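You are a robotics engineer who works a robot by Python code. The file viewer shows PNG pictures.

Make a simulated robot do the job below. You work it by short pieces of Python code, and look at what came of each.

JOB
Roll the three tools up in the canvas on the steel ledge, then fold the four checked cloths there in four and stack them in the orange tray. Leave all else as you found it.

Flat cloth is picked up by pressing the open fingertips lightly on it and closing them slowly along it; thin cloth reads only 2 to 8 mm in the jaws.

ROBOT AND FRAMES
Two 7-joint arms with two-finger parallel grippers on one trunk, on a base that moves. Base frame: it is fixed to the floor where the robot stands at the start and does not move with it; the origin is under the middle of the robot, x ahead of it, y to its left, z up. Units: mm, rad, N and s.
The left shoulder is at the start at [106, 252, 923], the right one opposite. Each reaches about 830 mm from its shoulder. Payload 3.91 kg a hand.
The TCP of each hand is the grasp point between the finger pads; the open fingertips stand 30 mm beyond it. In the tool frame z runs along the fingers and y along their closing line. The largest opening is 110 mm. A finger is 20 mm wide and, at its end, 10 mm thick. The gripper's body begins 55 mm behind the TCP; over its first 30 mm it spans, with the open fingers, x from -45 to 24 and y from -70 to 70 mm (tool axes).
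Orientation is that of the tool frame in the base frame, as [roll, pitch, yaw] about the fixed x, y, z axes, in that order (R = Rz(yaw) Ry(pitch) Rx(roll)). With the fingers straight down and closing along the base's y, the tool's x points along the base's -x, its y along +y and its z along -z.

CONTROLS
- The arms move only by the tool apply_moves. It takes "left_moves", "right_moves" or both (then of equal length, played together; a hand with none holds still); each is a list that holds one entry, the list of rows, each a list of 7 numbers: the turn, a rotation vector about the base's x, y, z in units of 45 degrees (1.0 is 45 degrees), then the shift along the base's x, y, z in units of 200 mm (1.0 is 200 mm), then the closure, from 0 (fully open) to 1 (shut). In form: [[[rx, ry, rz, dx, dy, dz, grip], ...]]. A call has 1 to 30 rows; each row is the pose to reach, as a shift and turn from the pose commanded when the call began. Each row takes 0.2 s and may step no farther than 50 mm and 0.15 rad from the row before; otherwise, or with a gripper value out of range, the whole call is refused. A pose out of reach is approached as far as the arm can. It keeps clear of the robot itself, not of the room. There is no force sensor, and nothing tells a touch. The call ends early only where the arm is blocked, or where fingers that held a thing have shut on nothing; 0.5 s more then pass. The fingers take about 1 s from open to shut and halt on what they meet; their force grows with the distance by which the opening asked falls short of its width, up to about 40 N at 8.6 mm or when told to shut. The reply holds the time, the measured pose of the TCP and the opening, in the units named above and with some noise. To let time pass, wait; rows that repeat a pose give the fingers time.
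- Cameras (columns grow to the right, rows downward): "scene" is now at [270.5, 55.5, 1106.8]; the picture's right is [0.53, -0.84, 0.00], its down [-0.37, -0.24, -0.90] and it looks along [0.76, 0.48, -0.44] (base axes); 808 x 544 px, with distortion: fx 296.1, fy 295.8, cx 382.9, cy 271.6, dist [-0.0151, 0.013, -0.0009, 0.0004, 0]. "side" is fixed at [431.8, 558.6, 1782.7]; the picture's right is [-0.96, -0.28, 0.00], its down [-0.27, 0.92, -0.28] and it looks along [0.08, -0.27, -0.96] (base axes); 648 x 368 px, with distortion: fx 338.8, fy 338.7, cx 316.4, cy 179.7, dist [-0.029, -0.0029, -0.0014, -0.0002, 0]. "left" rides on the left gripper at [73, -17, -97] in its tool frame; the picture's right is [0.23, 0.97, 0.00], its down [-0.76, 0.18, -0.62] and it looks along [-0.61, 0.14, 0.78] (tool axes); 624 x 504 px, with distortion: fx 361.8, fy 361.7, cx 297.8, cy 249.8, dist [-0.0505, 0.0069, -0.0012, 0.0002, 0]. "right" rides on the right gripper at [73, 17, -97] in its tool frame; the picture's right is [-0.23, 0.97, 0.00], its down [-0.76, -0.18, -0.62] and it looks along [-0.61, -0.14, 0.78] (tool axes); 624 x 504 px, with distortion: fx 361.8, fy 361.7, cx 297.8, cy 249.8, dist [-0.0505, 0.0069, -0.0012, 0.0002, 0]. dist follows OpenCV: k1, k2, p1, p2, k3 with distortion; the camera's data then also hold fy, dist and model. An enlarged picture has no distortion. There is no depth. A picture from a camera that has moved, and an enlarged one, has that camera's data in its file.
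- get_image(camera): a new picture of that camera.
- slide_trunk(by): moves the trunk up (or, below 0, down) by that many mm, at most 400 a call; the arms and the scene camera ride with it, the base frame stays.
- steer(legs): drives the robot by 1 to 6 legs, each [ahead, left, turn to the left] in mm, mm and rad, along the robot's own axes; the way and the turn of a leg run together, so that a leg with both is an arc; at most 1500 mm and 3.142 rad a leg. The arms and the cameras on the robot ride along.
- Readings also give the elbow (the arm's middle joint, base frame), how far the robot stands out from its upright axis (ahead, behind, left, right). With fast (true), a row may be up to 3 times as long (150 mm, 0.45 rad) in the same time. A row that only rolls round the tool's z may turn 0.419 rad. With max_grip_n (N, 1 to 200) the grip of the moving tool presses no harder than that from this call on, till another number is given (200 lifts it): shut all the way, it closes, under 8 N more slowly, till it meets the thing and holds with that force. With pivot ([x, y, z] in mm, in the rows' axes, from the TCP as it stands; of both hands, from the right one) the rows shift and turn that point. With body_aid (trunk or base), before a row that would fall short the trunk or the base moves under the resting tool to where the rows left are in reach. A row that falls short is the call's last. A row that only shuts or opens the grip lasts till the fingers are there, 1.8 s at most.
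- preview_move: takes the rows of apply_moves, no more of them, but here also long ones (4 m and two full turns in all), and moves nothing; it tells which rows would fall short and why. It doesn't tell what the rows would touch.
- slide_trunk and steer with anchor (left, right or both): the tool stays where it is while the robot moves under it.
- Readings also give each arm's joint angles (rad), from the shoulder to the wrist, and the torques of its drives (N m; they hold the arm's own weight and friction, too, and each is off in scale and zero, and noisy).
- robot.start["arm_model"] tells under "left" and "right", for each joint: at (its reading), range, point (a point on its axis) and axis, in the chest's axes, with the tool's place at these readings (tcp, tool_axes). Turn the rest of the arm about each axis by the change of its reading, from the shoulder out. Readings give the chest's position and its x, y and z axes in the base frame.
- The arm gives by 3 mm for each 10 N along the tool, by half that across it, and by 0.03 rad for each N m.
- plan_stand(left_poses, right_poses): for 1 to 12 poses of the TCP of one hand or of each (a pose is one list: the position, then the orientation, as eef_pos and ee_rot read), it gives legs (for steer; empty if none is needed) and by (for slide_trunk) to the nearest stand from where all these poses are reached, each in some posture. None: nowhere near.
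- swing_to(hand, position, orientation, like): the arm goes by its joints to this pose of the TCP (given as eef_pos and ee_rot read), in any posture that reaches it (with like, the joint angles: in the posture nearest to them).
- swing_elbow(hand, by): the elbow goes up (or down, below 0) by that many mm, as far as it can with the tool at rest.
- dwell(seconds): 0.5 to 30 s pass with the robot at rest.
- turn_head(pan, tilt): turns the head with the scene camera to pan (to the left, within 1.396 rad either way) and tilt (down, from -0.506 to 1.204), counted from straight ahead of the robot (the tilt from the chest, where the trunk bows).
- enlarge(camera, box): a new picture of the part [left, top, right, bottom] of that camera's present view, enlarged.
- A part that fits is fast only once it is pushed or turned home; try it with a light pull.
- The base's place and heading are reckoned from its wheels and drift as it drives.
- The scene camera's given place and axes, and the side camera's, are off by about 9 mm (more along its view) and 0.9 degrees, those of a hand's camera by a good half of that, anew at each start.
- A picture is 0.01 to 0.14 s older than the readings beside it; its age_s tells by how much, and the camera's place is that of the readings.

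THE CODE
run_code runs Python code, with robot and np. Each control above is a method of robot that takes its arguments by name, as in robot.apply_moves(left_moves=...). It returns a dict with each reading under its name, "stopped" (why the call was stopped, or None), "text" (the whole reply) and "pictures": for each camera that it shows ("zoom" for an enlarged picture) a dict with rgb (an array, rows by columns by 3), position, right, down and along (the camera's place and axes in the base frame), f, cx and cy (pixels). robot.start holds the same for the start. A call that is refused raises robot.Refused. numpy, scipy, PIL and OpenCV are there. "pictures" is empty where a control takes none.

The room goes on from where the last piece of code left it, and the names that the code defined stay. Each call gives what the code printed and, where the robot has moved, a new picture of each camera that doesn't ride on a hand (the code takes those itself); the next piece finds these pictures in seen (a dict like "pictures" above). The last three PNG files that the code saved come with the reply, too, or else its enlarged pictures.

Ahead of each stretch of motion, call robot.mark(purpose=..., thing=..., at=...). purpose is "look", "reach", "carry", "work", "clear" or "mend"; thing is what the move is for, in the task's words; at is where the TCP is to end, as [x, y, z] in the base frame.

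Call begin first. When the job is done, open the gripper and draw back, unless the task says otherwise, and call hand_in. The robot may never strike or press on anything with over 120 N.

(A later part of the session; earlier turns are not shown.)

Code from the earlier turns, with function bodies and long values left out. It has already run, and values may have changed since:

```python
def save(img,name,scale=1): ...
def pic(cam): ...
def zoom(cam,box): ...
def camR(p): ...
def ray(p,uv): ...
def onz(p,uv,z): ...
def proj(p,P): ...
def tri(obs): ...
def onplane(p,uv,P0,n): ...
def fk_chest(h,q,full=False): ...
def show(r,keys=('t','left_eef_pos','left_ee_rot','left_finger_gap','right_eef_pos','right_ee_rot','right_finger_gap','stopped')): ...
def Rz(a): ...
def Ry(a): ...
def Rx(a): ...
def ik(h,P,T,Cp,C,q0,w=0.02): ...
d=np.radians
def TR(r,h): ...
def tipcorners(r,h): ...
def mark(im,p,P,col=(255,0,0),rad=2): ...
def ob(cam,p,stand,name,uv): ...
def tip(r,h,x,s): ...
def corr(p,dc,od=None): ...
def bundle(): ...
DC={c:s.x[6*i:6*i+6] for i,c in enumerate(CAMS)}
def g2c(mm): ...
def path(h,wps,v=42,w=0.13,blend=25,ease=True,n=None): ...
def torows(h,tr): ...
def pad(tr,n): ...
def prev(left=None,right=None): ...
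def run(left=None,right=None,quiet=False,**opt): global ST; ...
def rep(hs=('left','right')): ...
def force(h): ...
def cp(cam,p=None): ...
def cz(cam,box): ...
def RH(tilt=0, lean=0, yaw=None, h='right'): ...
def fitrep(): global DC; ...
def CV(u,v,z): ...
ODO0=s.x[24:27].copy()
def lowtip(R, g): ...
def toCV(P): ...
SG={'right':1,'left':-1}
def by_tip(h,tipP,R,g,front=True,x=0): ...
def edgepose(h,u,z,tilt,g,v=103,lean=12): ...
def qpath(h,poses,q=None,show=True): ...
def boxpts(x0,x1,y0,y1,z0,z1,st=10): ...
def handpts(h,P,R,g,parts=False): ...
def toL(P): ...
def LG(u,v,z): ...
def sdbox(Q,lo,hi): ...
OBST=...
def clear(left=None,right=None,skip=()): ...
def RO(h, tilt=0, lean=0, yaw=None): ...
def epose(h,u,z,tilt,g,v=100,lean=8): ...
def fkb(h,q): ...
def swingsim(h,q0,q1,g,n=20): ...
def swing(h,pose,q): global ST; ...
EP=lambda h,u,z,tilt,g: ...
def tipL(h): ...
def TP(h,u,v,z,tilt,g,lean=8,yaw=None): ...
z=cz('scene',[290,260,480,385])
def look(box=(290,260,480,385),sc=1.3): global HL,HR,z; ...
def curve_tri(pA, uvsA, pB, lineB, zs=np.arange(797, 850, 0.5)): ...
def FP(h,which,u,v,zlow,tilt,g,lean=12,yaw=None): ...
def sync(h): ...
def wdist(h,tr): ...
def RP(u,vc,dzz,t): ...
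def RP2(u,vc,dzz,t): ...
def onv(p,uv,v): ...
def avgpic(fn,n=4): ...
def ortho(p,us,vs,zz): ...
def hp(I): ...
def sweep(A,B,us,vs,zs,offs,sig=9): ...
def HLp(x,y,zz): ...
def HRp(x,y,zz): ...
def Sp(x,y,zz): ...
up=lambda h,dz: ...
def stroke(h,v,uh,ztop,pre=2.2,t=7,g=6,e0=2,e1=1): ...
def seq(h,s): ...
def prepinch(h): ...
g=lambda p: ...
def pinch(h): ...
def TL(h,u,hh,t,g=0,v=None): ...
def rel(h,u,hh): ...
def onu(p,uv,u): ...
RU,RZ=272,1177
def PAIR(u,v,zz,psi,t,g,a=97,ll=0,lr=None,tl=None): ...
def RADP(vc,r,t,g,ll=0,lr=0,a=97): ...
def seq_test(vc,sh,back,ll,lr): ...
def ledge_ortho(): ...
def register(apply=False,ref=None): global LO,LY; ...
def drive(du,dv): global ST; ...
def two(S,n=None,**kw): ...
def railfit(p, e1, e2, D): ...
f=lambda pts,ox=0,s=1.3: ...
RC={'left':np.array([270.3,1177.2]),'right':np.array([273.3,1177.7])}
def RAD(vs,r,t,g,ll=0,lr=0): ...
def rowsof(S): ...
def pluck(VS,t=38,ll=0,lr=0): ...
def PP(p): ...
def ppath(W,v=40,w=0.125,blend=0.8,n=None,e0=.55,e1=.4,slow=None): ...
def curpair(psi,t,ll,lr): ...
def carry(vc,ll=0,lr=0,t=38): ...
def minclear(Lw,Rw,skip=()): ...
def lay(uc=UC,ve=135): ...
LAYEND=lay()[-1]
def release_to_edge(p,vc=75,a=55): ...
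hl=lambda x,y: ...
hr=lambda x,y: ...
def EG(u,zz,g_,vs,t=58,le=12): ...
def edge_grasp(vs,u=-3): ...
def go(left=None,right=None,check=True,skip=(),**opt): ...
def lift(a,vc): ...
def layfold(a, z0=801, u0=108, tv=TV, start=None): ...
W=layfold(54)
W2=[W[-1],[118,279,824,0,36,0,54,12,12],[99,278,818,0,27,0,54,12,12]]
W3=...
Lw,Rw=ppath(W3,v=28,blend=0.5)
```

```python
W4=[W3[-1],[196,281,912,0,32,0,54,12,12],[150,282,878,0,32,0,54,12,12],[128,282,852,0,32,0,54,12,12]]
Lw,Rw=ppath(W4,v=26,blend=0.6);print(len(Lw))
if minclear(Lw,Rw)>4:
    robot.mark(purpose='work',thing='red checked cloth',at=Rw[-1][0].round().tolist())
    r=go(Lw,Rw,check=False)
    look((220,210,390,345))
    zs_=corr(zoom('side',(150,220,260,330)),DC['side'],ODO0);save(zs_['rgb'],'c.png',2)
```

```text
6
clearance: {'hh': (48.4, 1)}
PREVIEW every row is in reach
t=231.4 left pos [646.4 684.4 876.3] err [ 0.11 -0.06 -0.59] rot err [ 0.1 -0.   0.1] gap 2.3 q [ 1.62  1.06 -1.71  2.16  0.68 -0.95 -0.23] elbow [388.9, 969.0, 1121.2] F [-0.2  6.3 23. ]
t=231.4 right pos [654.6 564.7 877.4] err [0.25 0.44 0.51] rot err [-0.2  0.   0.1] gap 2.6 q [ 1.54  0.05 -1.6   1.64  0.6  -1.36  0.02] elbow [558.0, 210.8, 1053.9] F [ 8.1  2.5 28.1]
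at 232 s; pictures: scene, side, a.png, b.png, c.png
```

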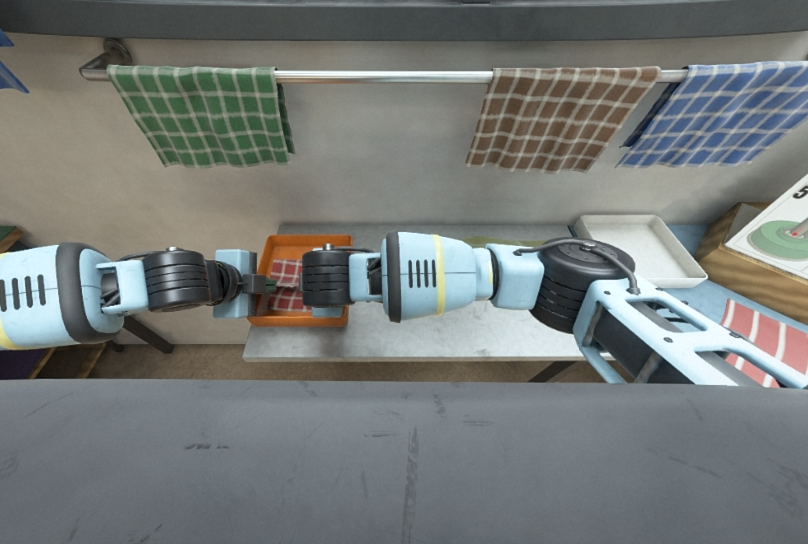

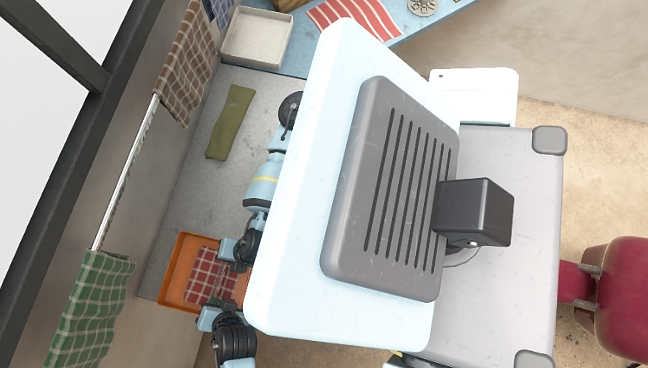

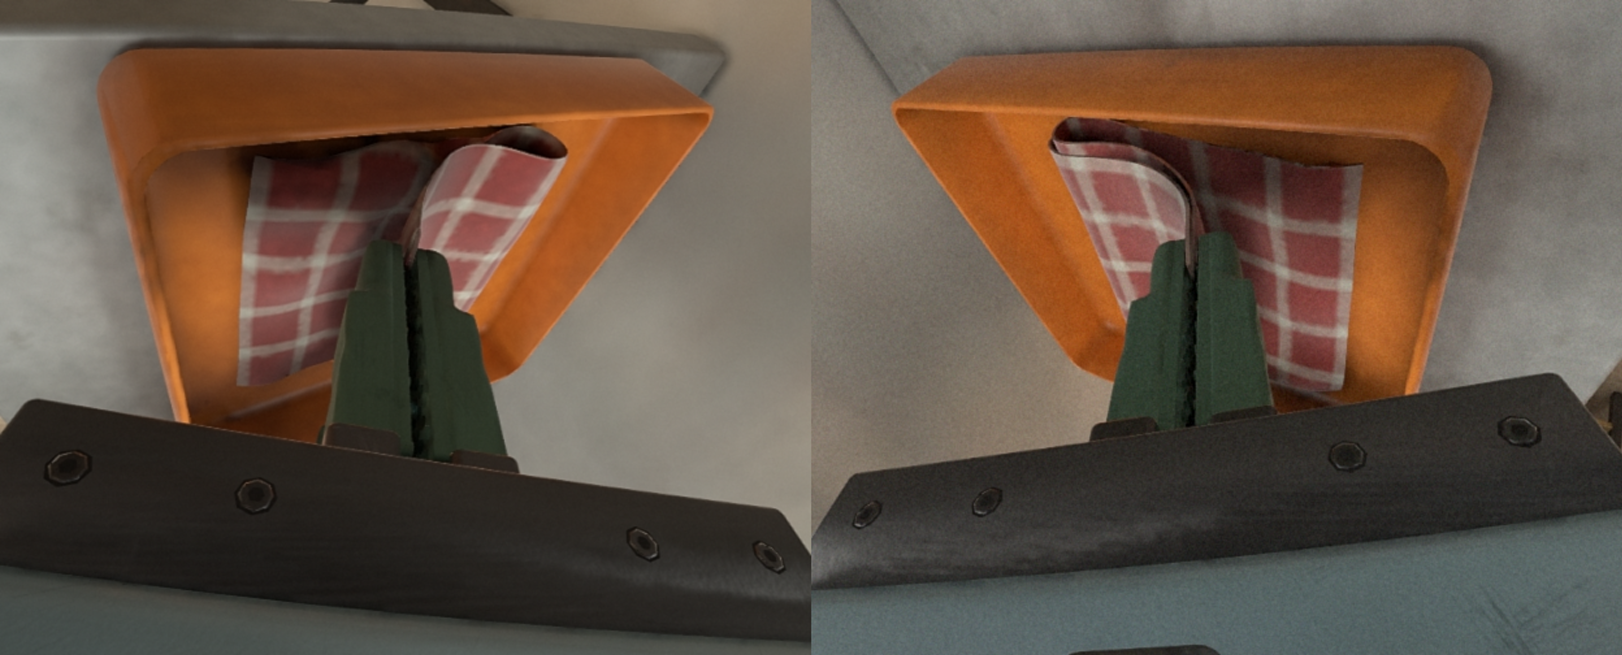

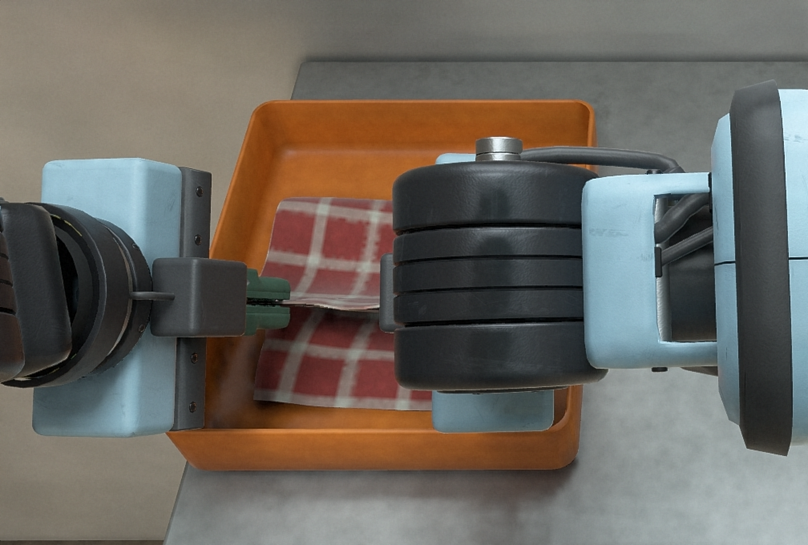

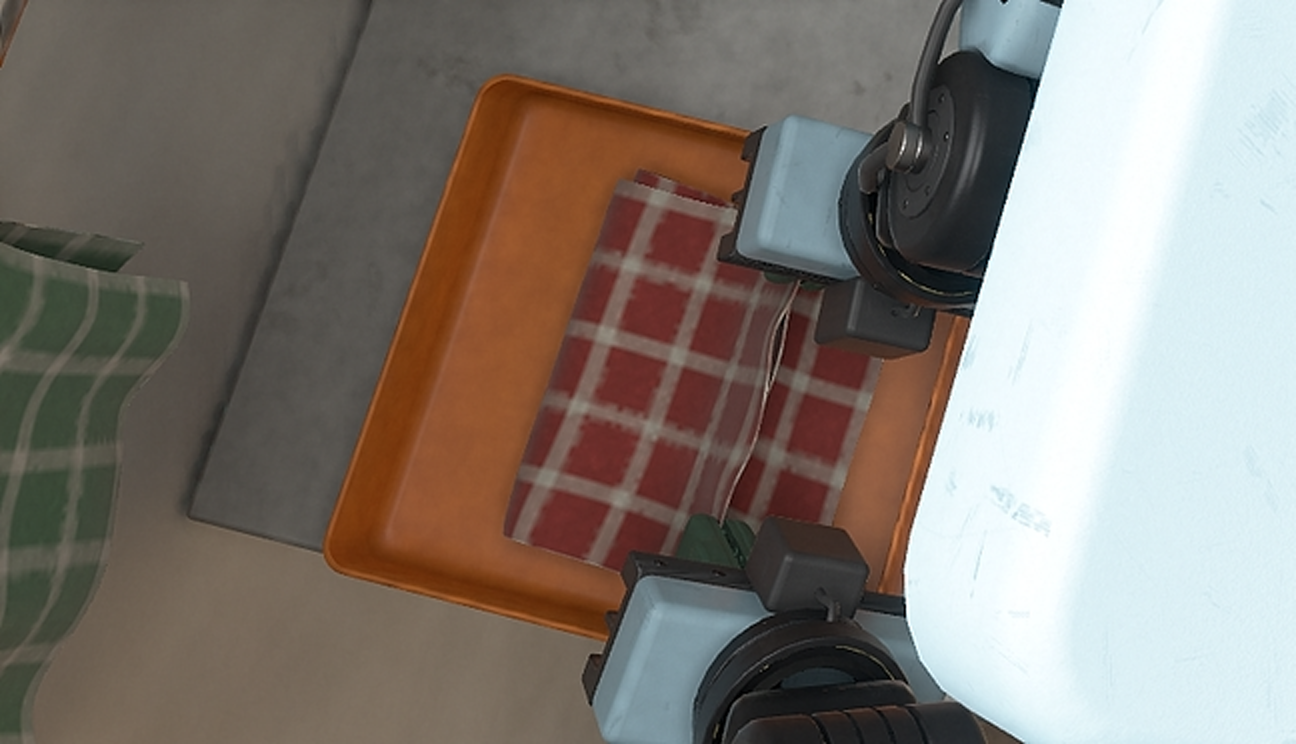

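```python
sd=lambda x,y:(zs_,(x/2,y/2))
for n,obs in (('fold L',[hl(567,153),(z,(279,202))]),('fold L side',[hl(567,153),sd(505,535)]),('fold R',[hr(1052,150),sd(617,182)]),('edge L',[hl(255,156),(z,(254,400)),hr(1342,391)]),('edge R',[hl(237,385),hr(1363,166)]),('s5',[hl(492,188),(z,(323,207))]),('s6',[hl(458,208),(z,(314,262))])):
    P,e=tri(obs);print(n,toL(P).round(1),np.round(e,1))
zl=cz('left',(270,70,460,260));zr=cz('right',(160,70,350,260));save(np.hstack([g(zl),g(zr)]),'a.png',1.5)
```

```text
fold L [[213.3 355.6 828.3]] [0.8 0.8]
fold L side [[217.  356.2 827.1]] [2.9 2.9]
fold R [[222.6 216.5 815.9]] [0.6 0.6]
edge L [[ 97.4 351.1 808.7]] [0.7 1.2 0.8]
edge R [[ 92.6 218.  804.2]] [0.1 0.1]
s5 [[207.9 330.3 817.3]] [9.3 9.3]
s6 [[175.2 330.1 822.3]] [1.3 1.3]
at 232 s; pictures: a.png
```

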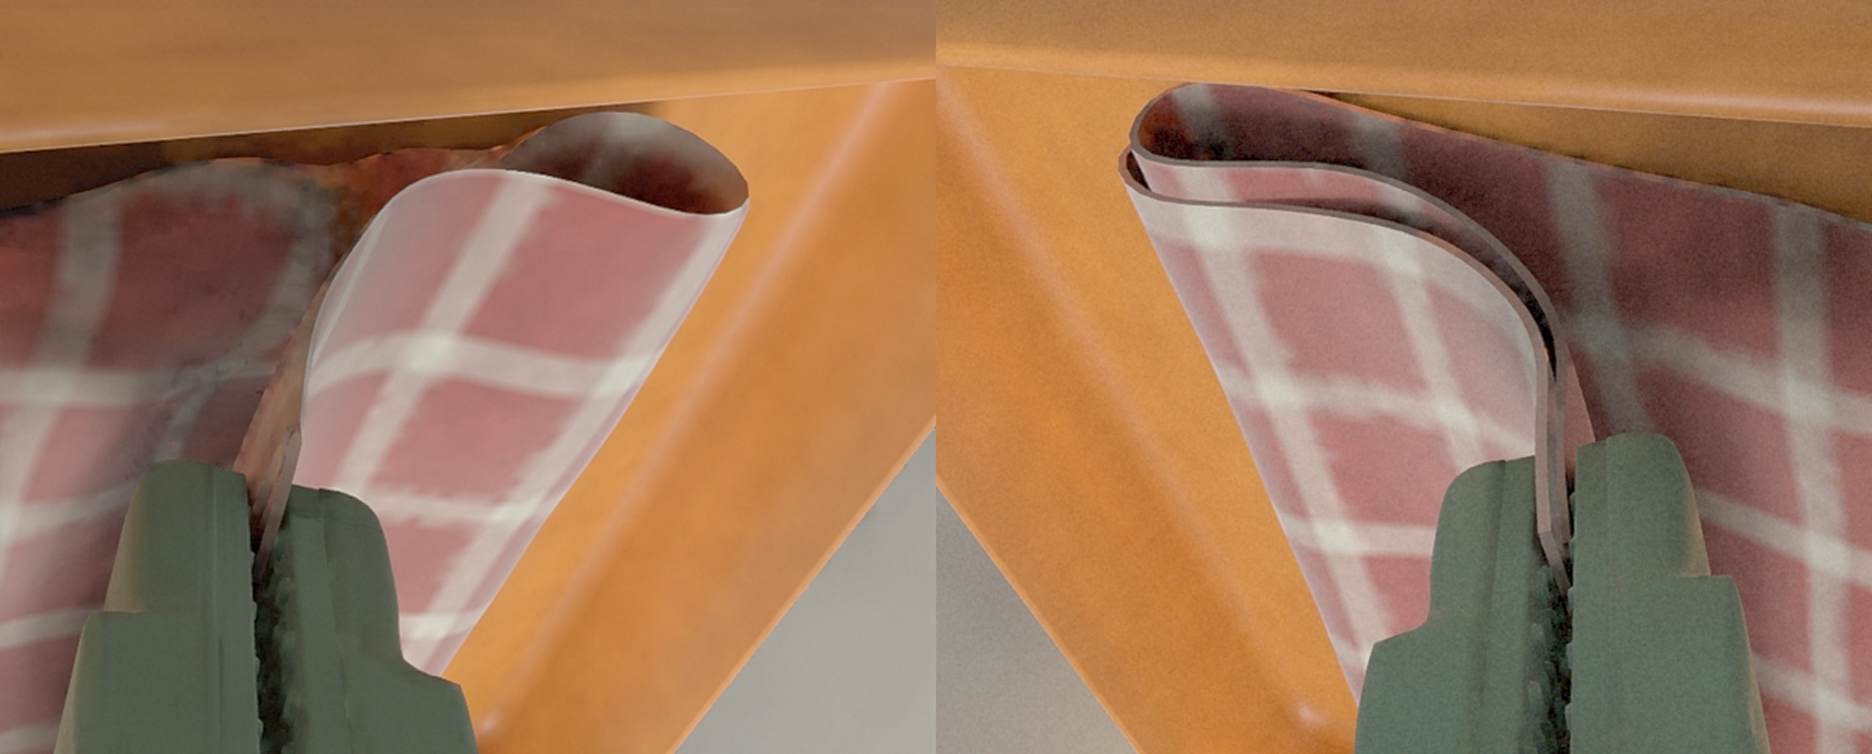

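```python
W5=[W4[-1],[114,282,864,0,32,0,54,12,12]]
Lw,Rw=ppath(W5,n=3)
robot.mark(purpose='work',thing='red checked cloth',at=Rw[-1][0].round().tolist())
r=go(Lw,Rw)
look((220,210,390,345))
```

```text
clearance: {'hh': (48.4, 0)}
PREVIEW every row is in reach
t=232.5 left pos [633.  683.5 889.1] err [ 0.68 -0.03  0.21] rot err [0.1 0.  0.1] gap 2.3 q [ 1.63  1.09 -1.7   2.23  0.69 -0.98 -0.22] elbow [381.9, 974.0, 1126.1] F [-0.8  7.6 24.3]
t=232.5 right pos [641.1 562.8 889.4] err [ 0.72 -0.52  0.51] rot err [-0.3  0.1  0.1] gap 2.6 q [ 1.55  0.05 -1.59  1.7   0.61 -1.41  0.05] elbow [559.0, 209.0, 1056.0] F [ 7.1  1.6 29.6]
at 233 s; pictures: scene, side, a.png, b.png
```

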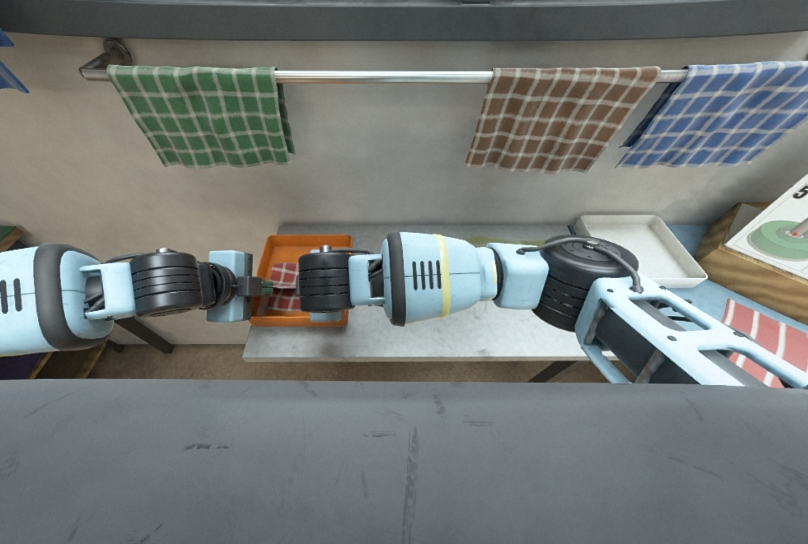

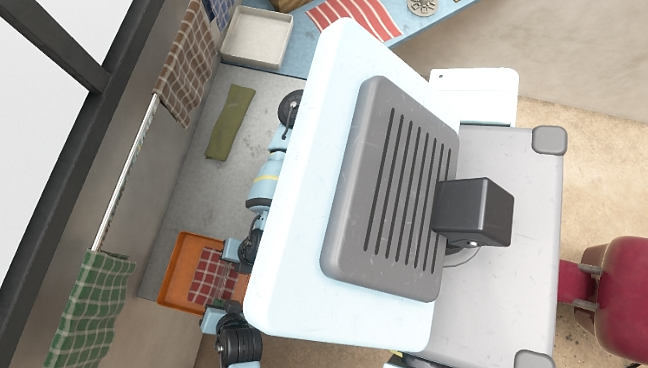

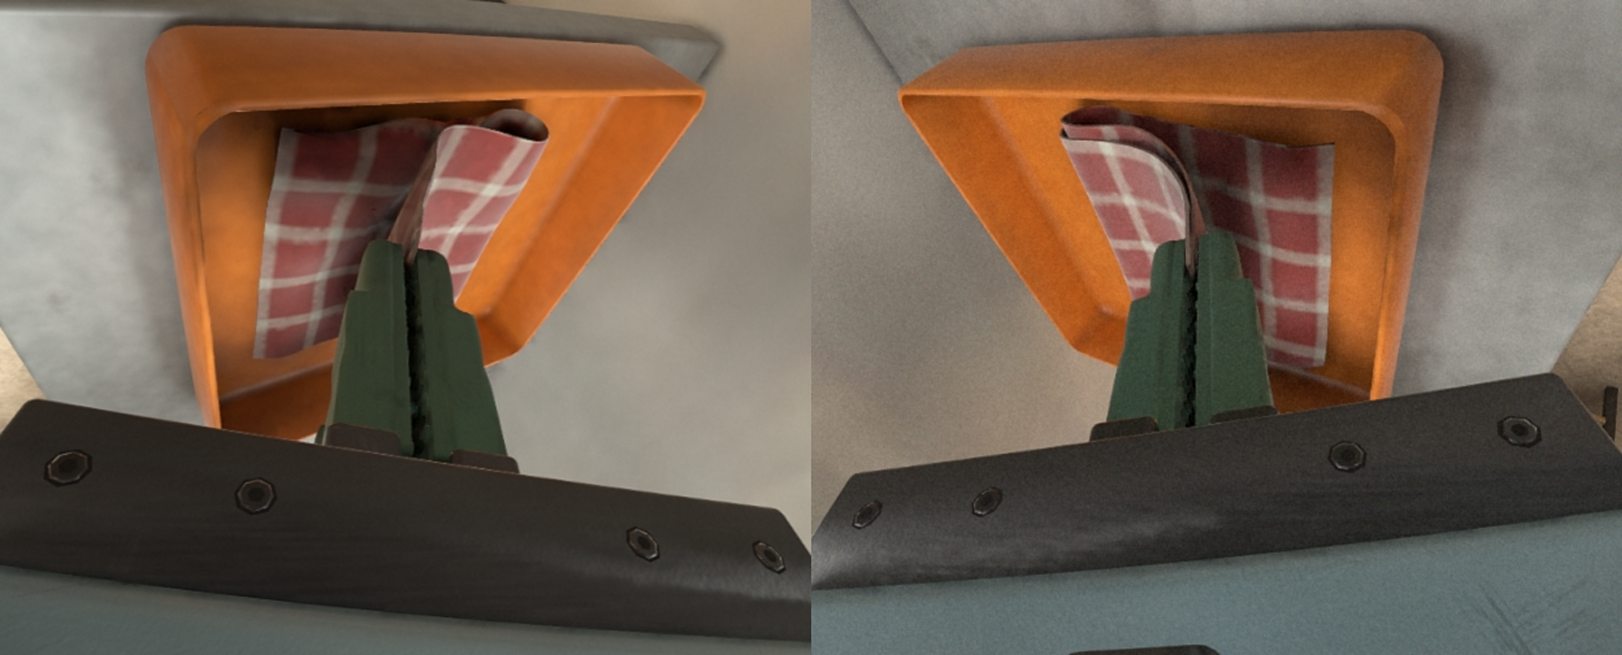

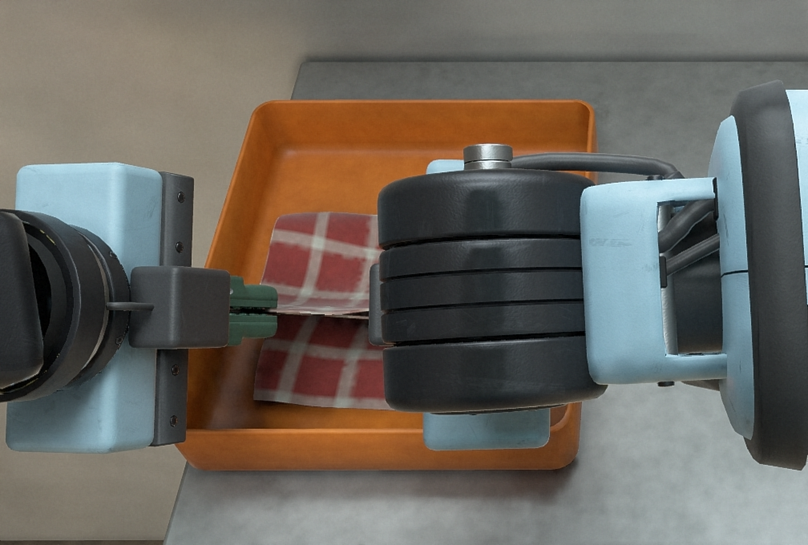

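```python
def setdown(p,u,zz,t=27,tv=None,a=None):
    tv=p[1] if tv is None else tv;a=p[6] if a is None else a
    e=[u,tv,zz,0,t,0,a,12,12]
    L1,R1=ppath([p,[u+1,tv,(zz+p[2])/2-3,0,(t+p[4])/2,0,a,12,12],e],v=20,blend=.6)
    c,s=np.cos(d(t)),np.sin(d(t))
    o1=[u+7*c,tv,zz+7*s,0,t,16,a,12,12];o2=[u+8*c-12*s,tv,zz+8*s+16,0,t,20,a,12,12];o3=[u+10-30*s,tv,zz+48,0,t,24,a,12,12]
    L2,R2=rowsof([PP(o1),PP(o2),PP(o3)])
    return L1+L2,R1+R2,o3
def prepluck(p,vc,a,ll,lr,t=38,via=None):
    rr=lambda r:[RU-r*np.sin(d(t)),vc,RZ+r*np.cos(d(t)),0,t,36,a,ll,lr]
    return ppath([p]+(via or [])+[rr(90),rr(42)],e0=.9,blend=1.0)
L1,R1,o3=setdown(W5[-1],104,821)
robot.mark(purpose='work',thing='red checked cloth',at=R1[-4][0].round().tolist())
L2,R2=prepluck(o3,379,97,0,14,via=[[135,310,1020,0,32,34,72,8,13]])
print(wdist('left',L1+L2),wdist('right',L1 and R1+R2))
if minclear(L1+L2,R1+R2)>3 and 'every row' in prev(L1+L2,R1+R2)['text']:
    run(L1,R1)
    robot.mark(purpose='reach',thing='green checked cloth',at=R2[-1][0].round().tolist())
    run(L2,R2)
    look((220,210,390,345))
```

```text
[339. 345. 353. 358. 362. 350. 334. 327. 323. 324. 329. 340. 355. 374.
 395. 418. 442. 461. 471. 474.] [469. 473. 479. 482. 485. 477. 465. 461. 460. 461. 465. 475. 490. 506.
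 525. 544. 565. 582. 591. 594.]
clearance: {('right', 'fing', 'ledge'): (17.2, 4), ('right', 'fing', 'trayN'): (9.8, 4), ('left', 'fing', 'ledge'): (17.2, 4), ('left', 'fing', 'trayN'): (9.8, 4), 'hh': (48.4, 0)}
PREVIEW every row is in reach
t=234.4 left pos [621.3 682.8 894.7] err [ 0.34  0.03 -0.45] rot err [0.1 0.  0.1] gap 23.5 q [ 1.69  1.1  -1.71  2.24  0.83 -1.02 -0.26] elbow [383.1, 975.1, 1134.1] F [-2.   6.5 25.9]
t=234.4 right pos [628.6 562.2 894.8] err [-0.41 -0.36 -0.35] rot err [-0.1  0.1 -0. ] gap 23.8 q [ 1.56  0.05 -1.56  1.72  0.7  -1.44  0.04] elbow [560.9, 209.0, 1057.1] F [ 7.9  3.3 29.4]
t=237.4 left pos [ 752.9  825.5 1233.7] err [ 0.59 -0.13 -0.04] rot err [-0.1  0.1  0.2] gap 36.5 q [ 2.27  1.03 -1.4   1.67  1.38 -1.47 -0.92] elbow [398.0, 963.2, 1251.9] F [ 7.5  0.4 21.9]
t=237.4 right pos [ 766.7  624.7 1233.4] err [ 0.38 -0.16  0.37] rot err [-0.3  0.2 -0.2] gap 36.8 q [ 2.15 -0.26 -1.16  0.96  1.02 -1.49 -0.5 ] elbow [553.0, 307.0, 1260.2] F [20.  18.8 35.5]
at 237 s; pictures: scene, side, a.png, b.png
```

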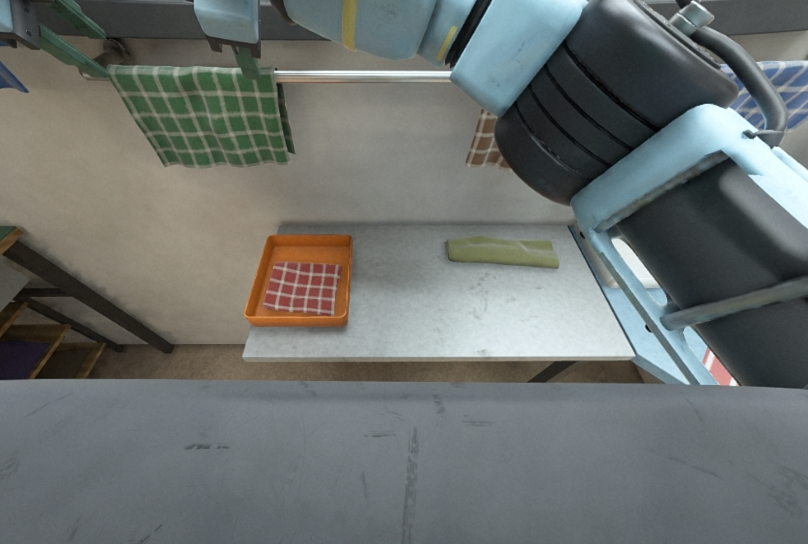

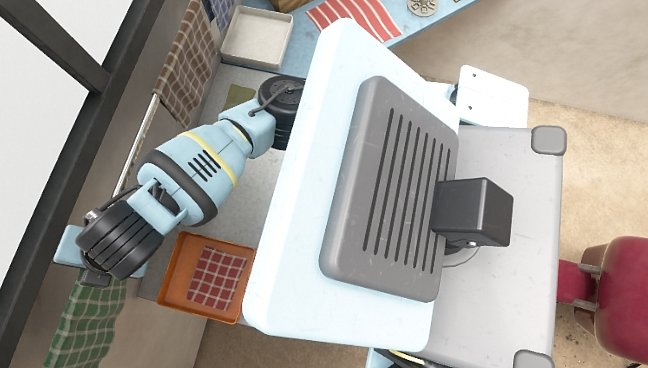

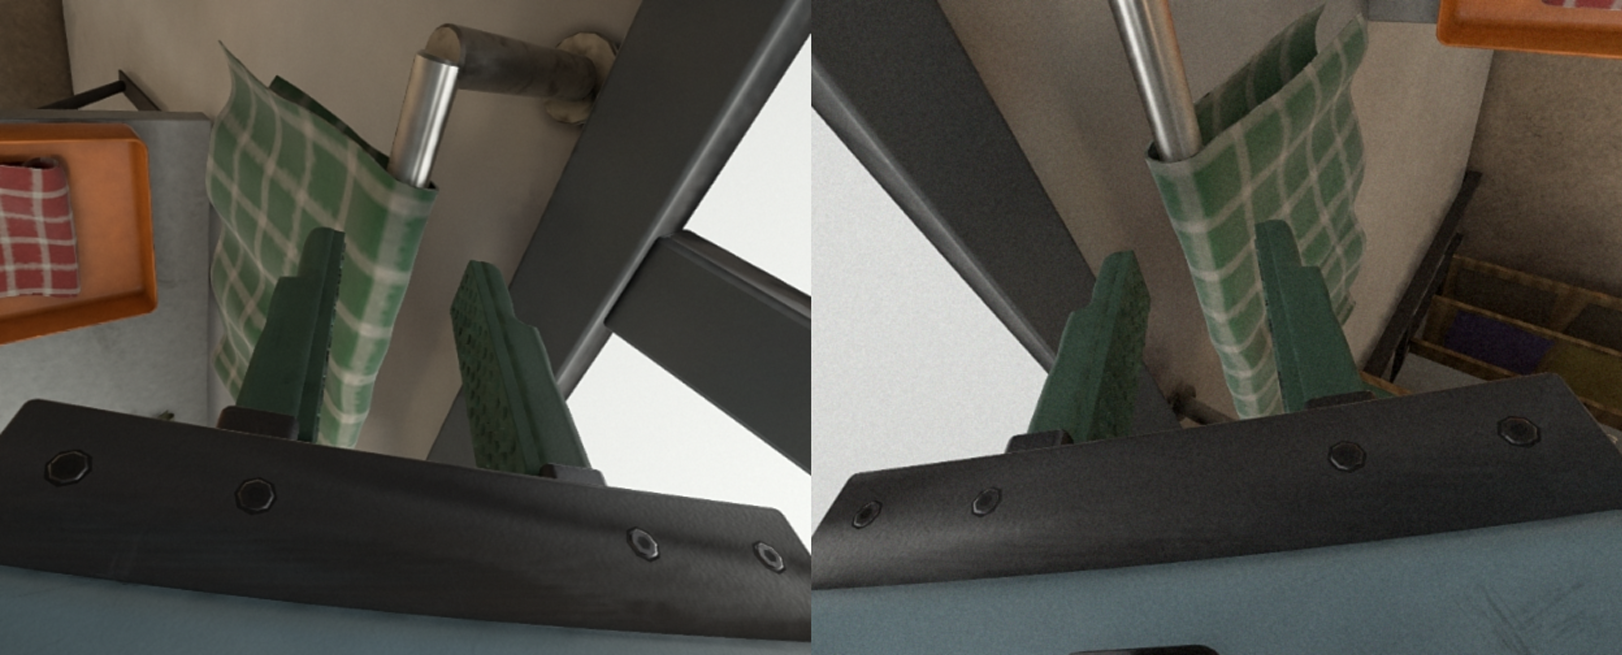

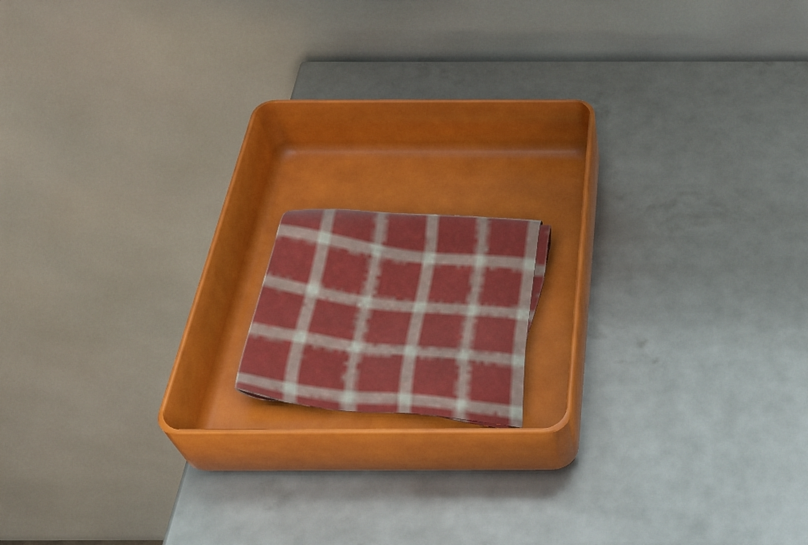

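```python
print('red',Sp(236,388,818),Sp(522,427,808),Sp(284,213,820),Sp(542,221,814))
zl=cz('left',(140,0,400,210));zr=cz('right',(200,0,460,210))
save(np.hstack([g(zl),g(zr)]),'a.png',1.3)
zc=cz('scene',(95,55,305,185));save(zc['rgb'],'b.png',1.6)
```

```text
red [100. 357. 818.] [ 82. 209. 808.] [213. 355. 820.] [211. 209. 814.]
at 237 s; pictures: a.png, b.png
```

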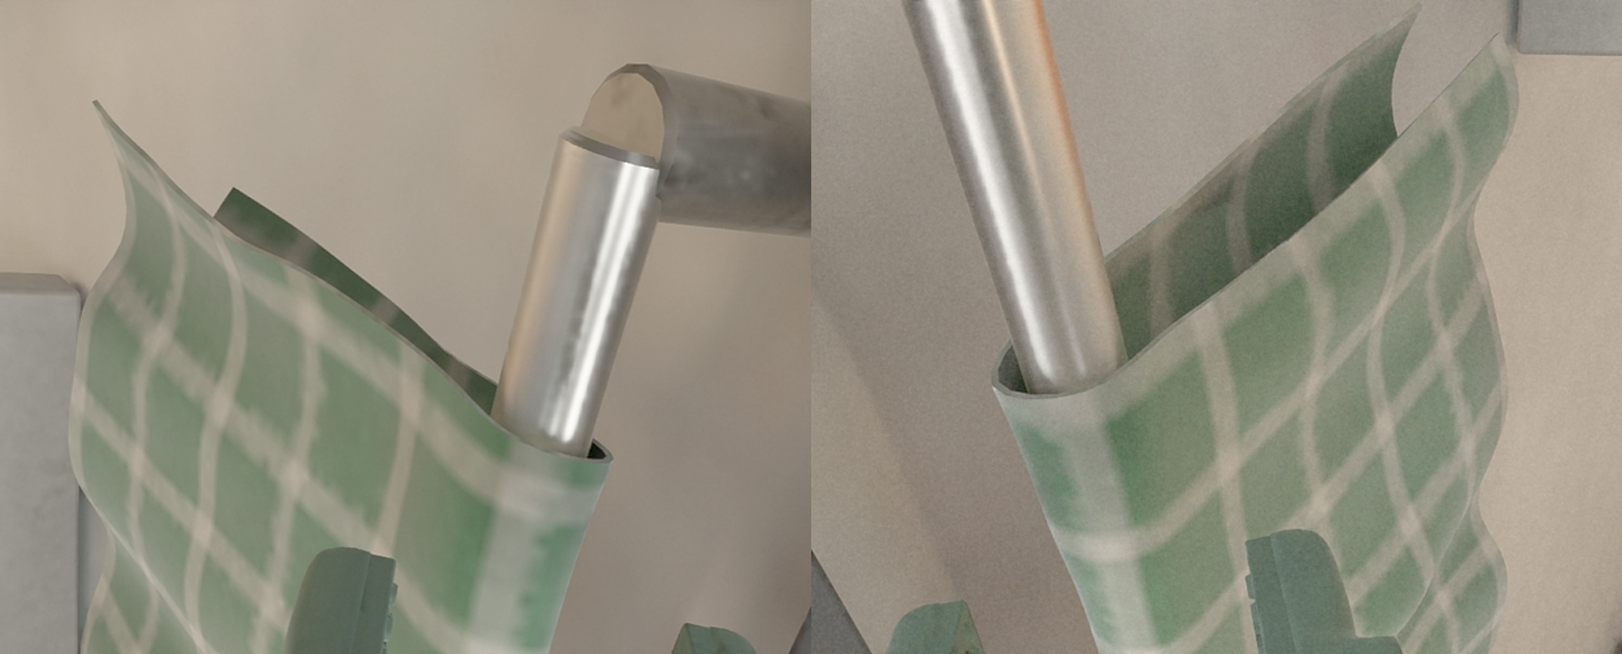

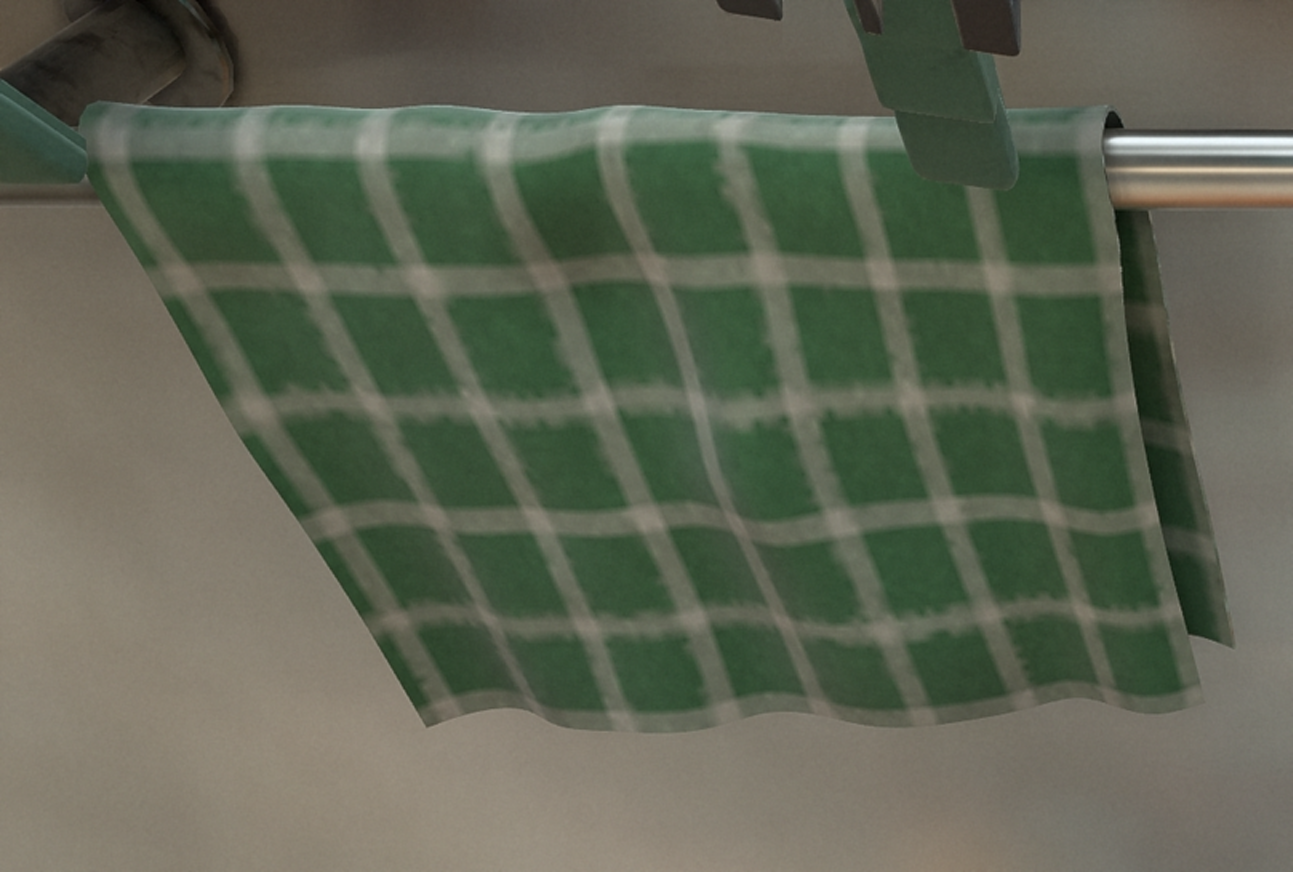

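```python
def railc(p,e1,e2):
    o,a,a1,a2,dist,c=railfit(p,e1,e2,15.3)
    # cross with the scene camera's plane through the rail, and average with the size-based range
    k=np.tan(d(a));u=(1277.21-(o[1]-k*o[0]))/(k+0.3665);x=np.array([u,o[1]+k*(u-o[0])])
    print('by size',c.round(1),'by planes',x.round(1),a1.round(2),a2.round(2));return (c+x)/2
RC['left']=railc(zl,f([(559,140),(492,412)]),f([(659,200),(587,455)]))
RC['right']=railc(zr,f([(903,2),(1026,390)],811.2),f([(1044,2),(1127,358)],811.2))
print(RC)
for n,uv,u in [('G top L',(80,128),268),('G top R',(1103,135),268)]: print(n,onu(zc,(uv[0]/1.6,uv[1]/1.6),u).round(1))
for n,p,uv,u in (('endL',zl,f([(550,452)])[0],265),('endR',zr,f([(1070,395)],811.2)[0],265)): print(n,onu(p,uv,u).round(1))
```

```text
by size [ 271.5 1177. ] by planes [ 270.3 1178.1] [-46.67 -46.6 ] [-41.46 -41.1 ]
by size [ 270.6 1180.6] by planes [ 274.8 1176.5] [-41.94 -41.71] [-47.93 -47.78]
{'left': array([ 270.91, 1177.55]), 'right': array([ 272.72, 1178.57])}
G top L [ 268.   494.1 1187.7]
G top R [ 268.   261.9 1186.5]
endL [ 265.   491.9 1186.6]
endR [ 265.   260.2 1188.9]
at 237 s; pictures: none, as the robot has not moved
```

```python
def do_pluck(name,VS,ll=0,lr=0,t=38):
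    Lw,Rw=pluck(VS,t,ll,lr)
    robot.mark(purpose='reach',thing=name,at=Rw[4][0].round().tolist())
    r=go(Lw,Rw,skip=('rail','green','brown','blue'),max_grip_n=12)
    return r is not None and not r['stopped'] and all(1.5<r[h+'_finger_gap']<6 for h in SG)
def do_lay(name,W,nslow=4):
    slow=[1]*(len(W)-1-nslow)+[1.45]*nslow
    Lw,Rw=ppath(W,slow=slow);print(len(Lw))
    if minclear(Lw,Rw)>5:
        robot.mark(purpose='carry',thing=name,at=Rw[-1][0].round().tolist())
        return go(Lw,Rw,check=False)
name='green checked cloth'
ok=do_pluck(name,{'left':474,'right':281},0,14);print(ok)
if ok:
    OBST.pop('green')
    r=do_lay(name,carry(377.5,0,14)+lay())
look((300,220,520,380))
```

```text
clearance: {'hh': (116.8, 6)}
PREVIEW every row is in reach
t=241.5 left pos [ 765.9  824.8 1216.4] err [ 1.03  0.33 -0.55] rot err [-0.1 -0.1  0.2] gap 2.3 q [ 2.22  1.01 -1.4   1.65  1.35 -1.43 -0.92] elbow [404.1, 961.2, 1244.9] F [ 7.3  0.6 23.2]
t=241.5 right pos [ 781.5  624.8 1217.7] err [ 0.88 -0.02  0.44] rot err [0.2 0.2 0.2] gap 2.6 q [ 2.18 -0.24 -1.29  0.93  1.13 -1.38 -0.5 ] elbow [553.3, 303.0, 1266.9] F [14.8 14.2 35.9]
True
29
clearance: {('right', 'fing', 'ledge'): (9.2, 28), ('right', 'fing', 'trayR'): (13.3, 28), ('right', 'cam', 'brown'): (8.9, 18), ('left', 'fing', 'ledge'): (10.9, 28), 'hh': (53.2, 28)}
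PREVIEW every row is in reach
t=248.3 left pos [547.7 482.4 839.1] err [ 0.56  0.05 -0.31] rot err [-0.1  0.3  0.2] gap 2.6 q [ 1.77  0.54 -1.94  2.06  1.18 -0.83  1.64] elbow [511.0, 847.0, 1120.0] F [ 4.3  6.5 28.7]
t=248.3 right pos [739.  495.  839.4] err [0.   0.02 0.5 ] rot err [ 0.1 -0.   0.2] gap 2.6 q [ 1.72 -0.28 -1.87  0.78  1.21 -1.54 -2.05] elbow [548.0, 314.9, 1106.0] F [ 1.5  1.6 38.9]
at 248 s; pictures: scene, side, a.png, b.png
```

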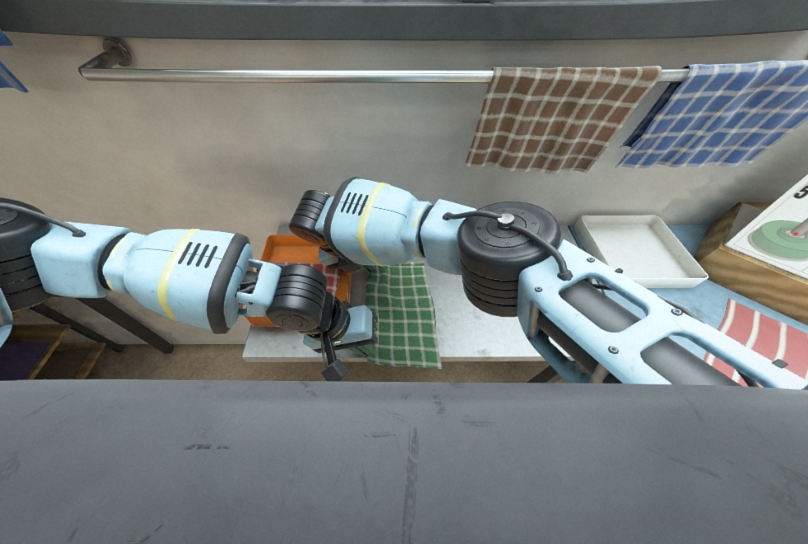

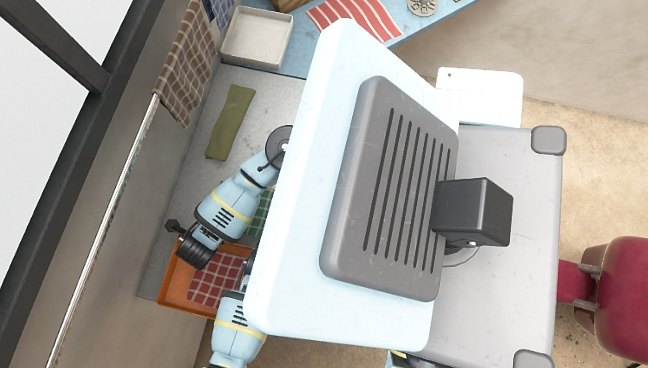

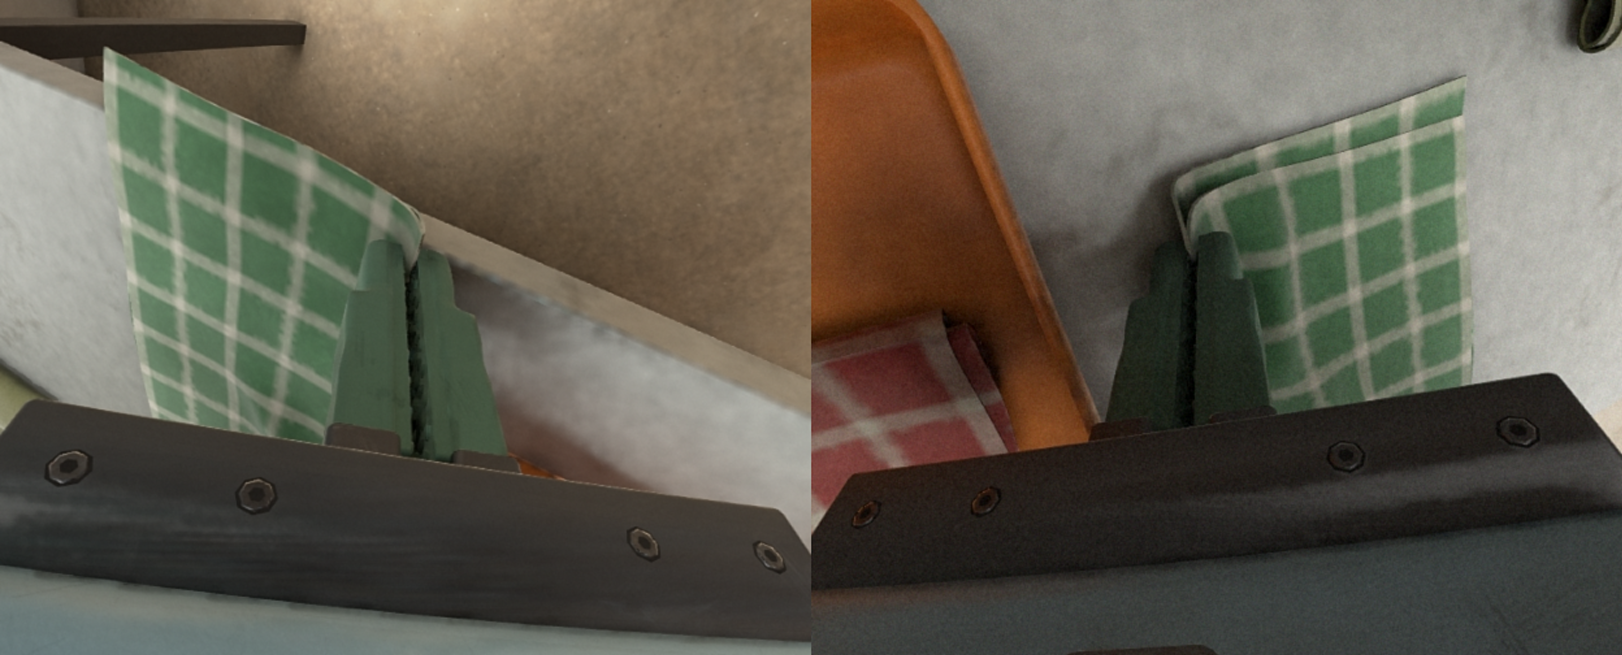

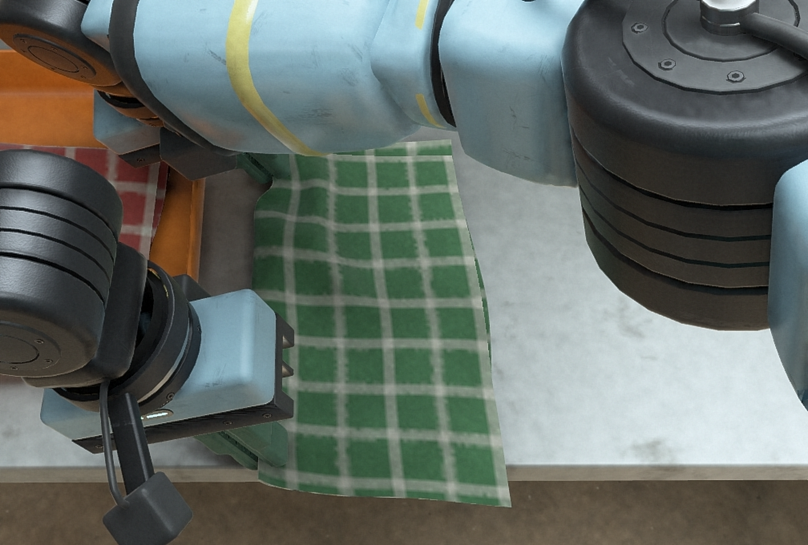

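```python
print(Sp(510,507,795),Sp(450,141,799),Sp(451,156,801))
p=list(LAYEND);p[0]-=7
L0,R0=ppath([LAYEND,p],n=2)
L1,R1=release_to_edge(p)
if minclear(L0+L1,R0+R1)>2 and 'every row' in prev(L0+L1,R0+R1)['text']:
    robot.mark(purpose='reach',thing=name,at=R1[-1][0].round().tolist())
    r=run(L0+L1,R0+R1)
    look((300,220,520,380))
    zl=cz('left',(220,90,420,330));zr=cz('right',(200,90,400,330));save(np.hstack([zl['rgb'],zr['rgb']]),'c.png',1.5)
```

```text
[-24.  -1. 795.] [232.  10. 799.] [217.  11. 801.]
clearance: {('right', 'fing', 'ledge'): (8.9, 2), ('right', 'fing', 'trayR'): (6.5, 2), ('left', 'fing', 'ledge'): (10.7, 2), 'hh': (50.4, 22)}
PREVIEW every row is in reach
t=253.4 left pos [486.1 467.6 818.7] err [0.98 0.4  0.15] rot err [0.1 0.  0.3] gap 42.0 q [ 1.75 -0.2  -2.56  2.21  0.2  -1.89  1.16] elbow [541.9, 619.9, 1098.9] F [ 1.7  5.7 35.3]
t=253.4 right pos [493.4 345.3 818.9] err [0.09 0.3  0.35] rot err [-0.1 -0.3 -0.1] gap 40.9 q [ 0.89  0.71 -1.77  2.34 -0.65 -1.48  0.08] elbow [390.9, -7.1, 947.0] F [ -1.9 -11.2  23.6]
at 253 s; pictures: scene, side, a.png, b.png, c.png
```

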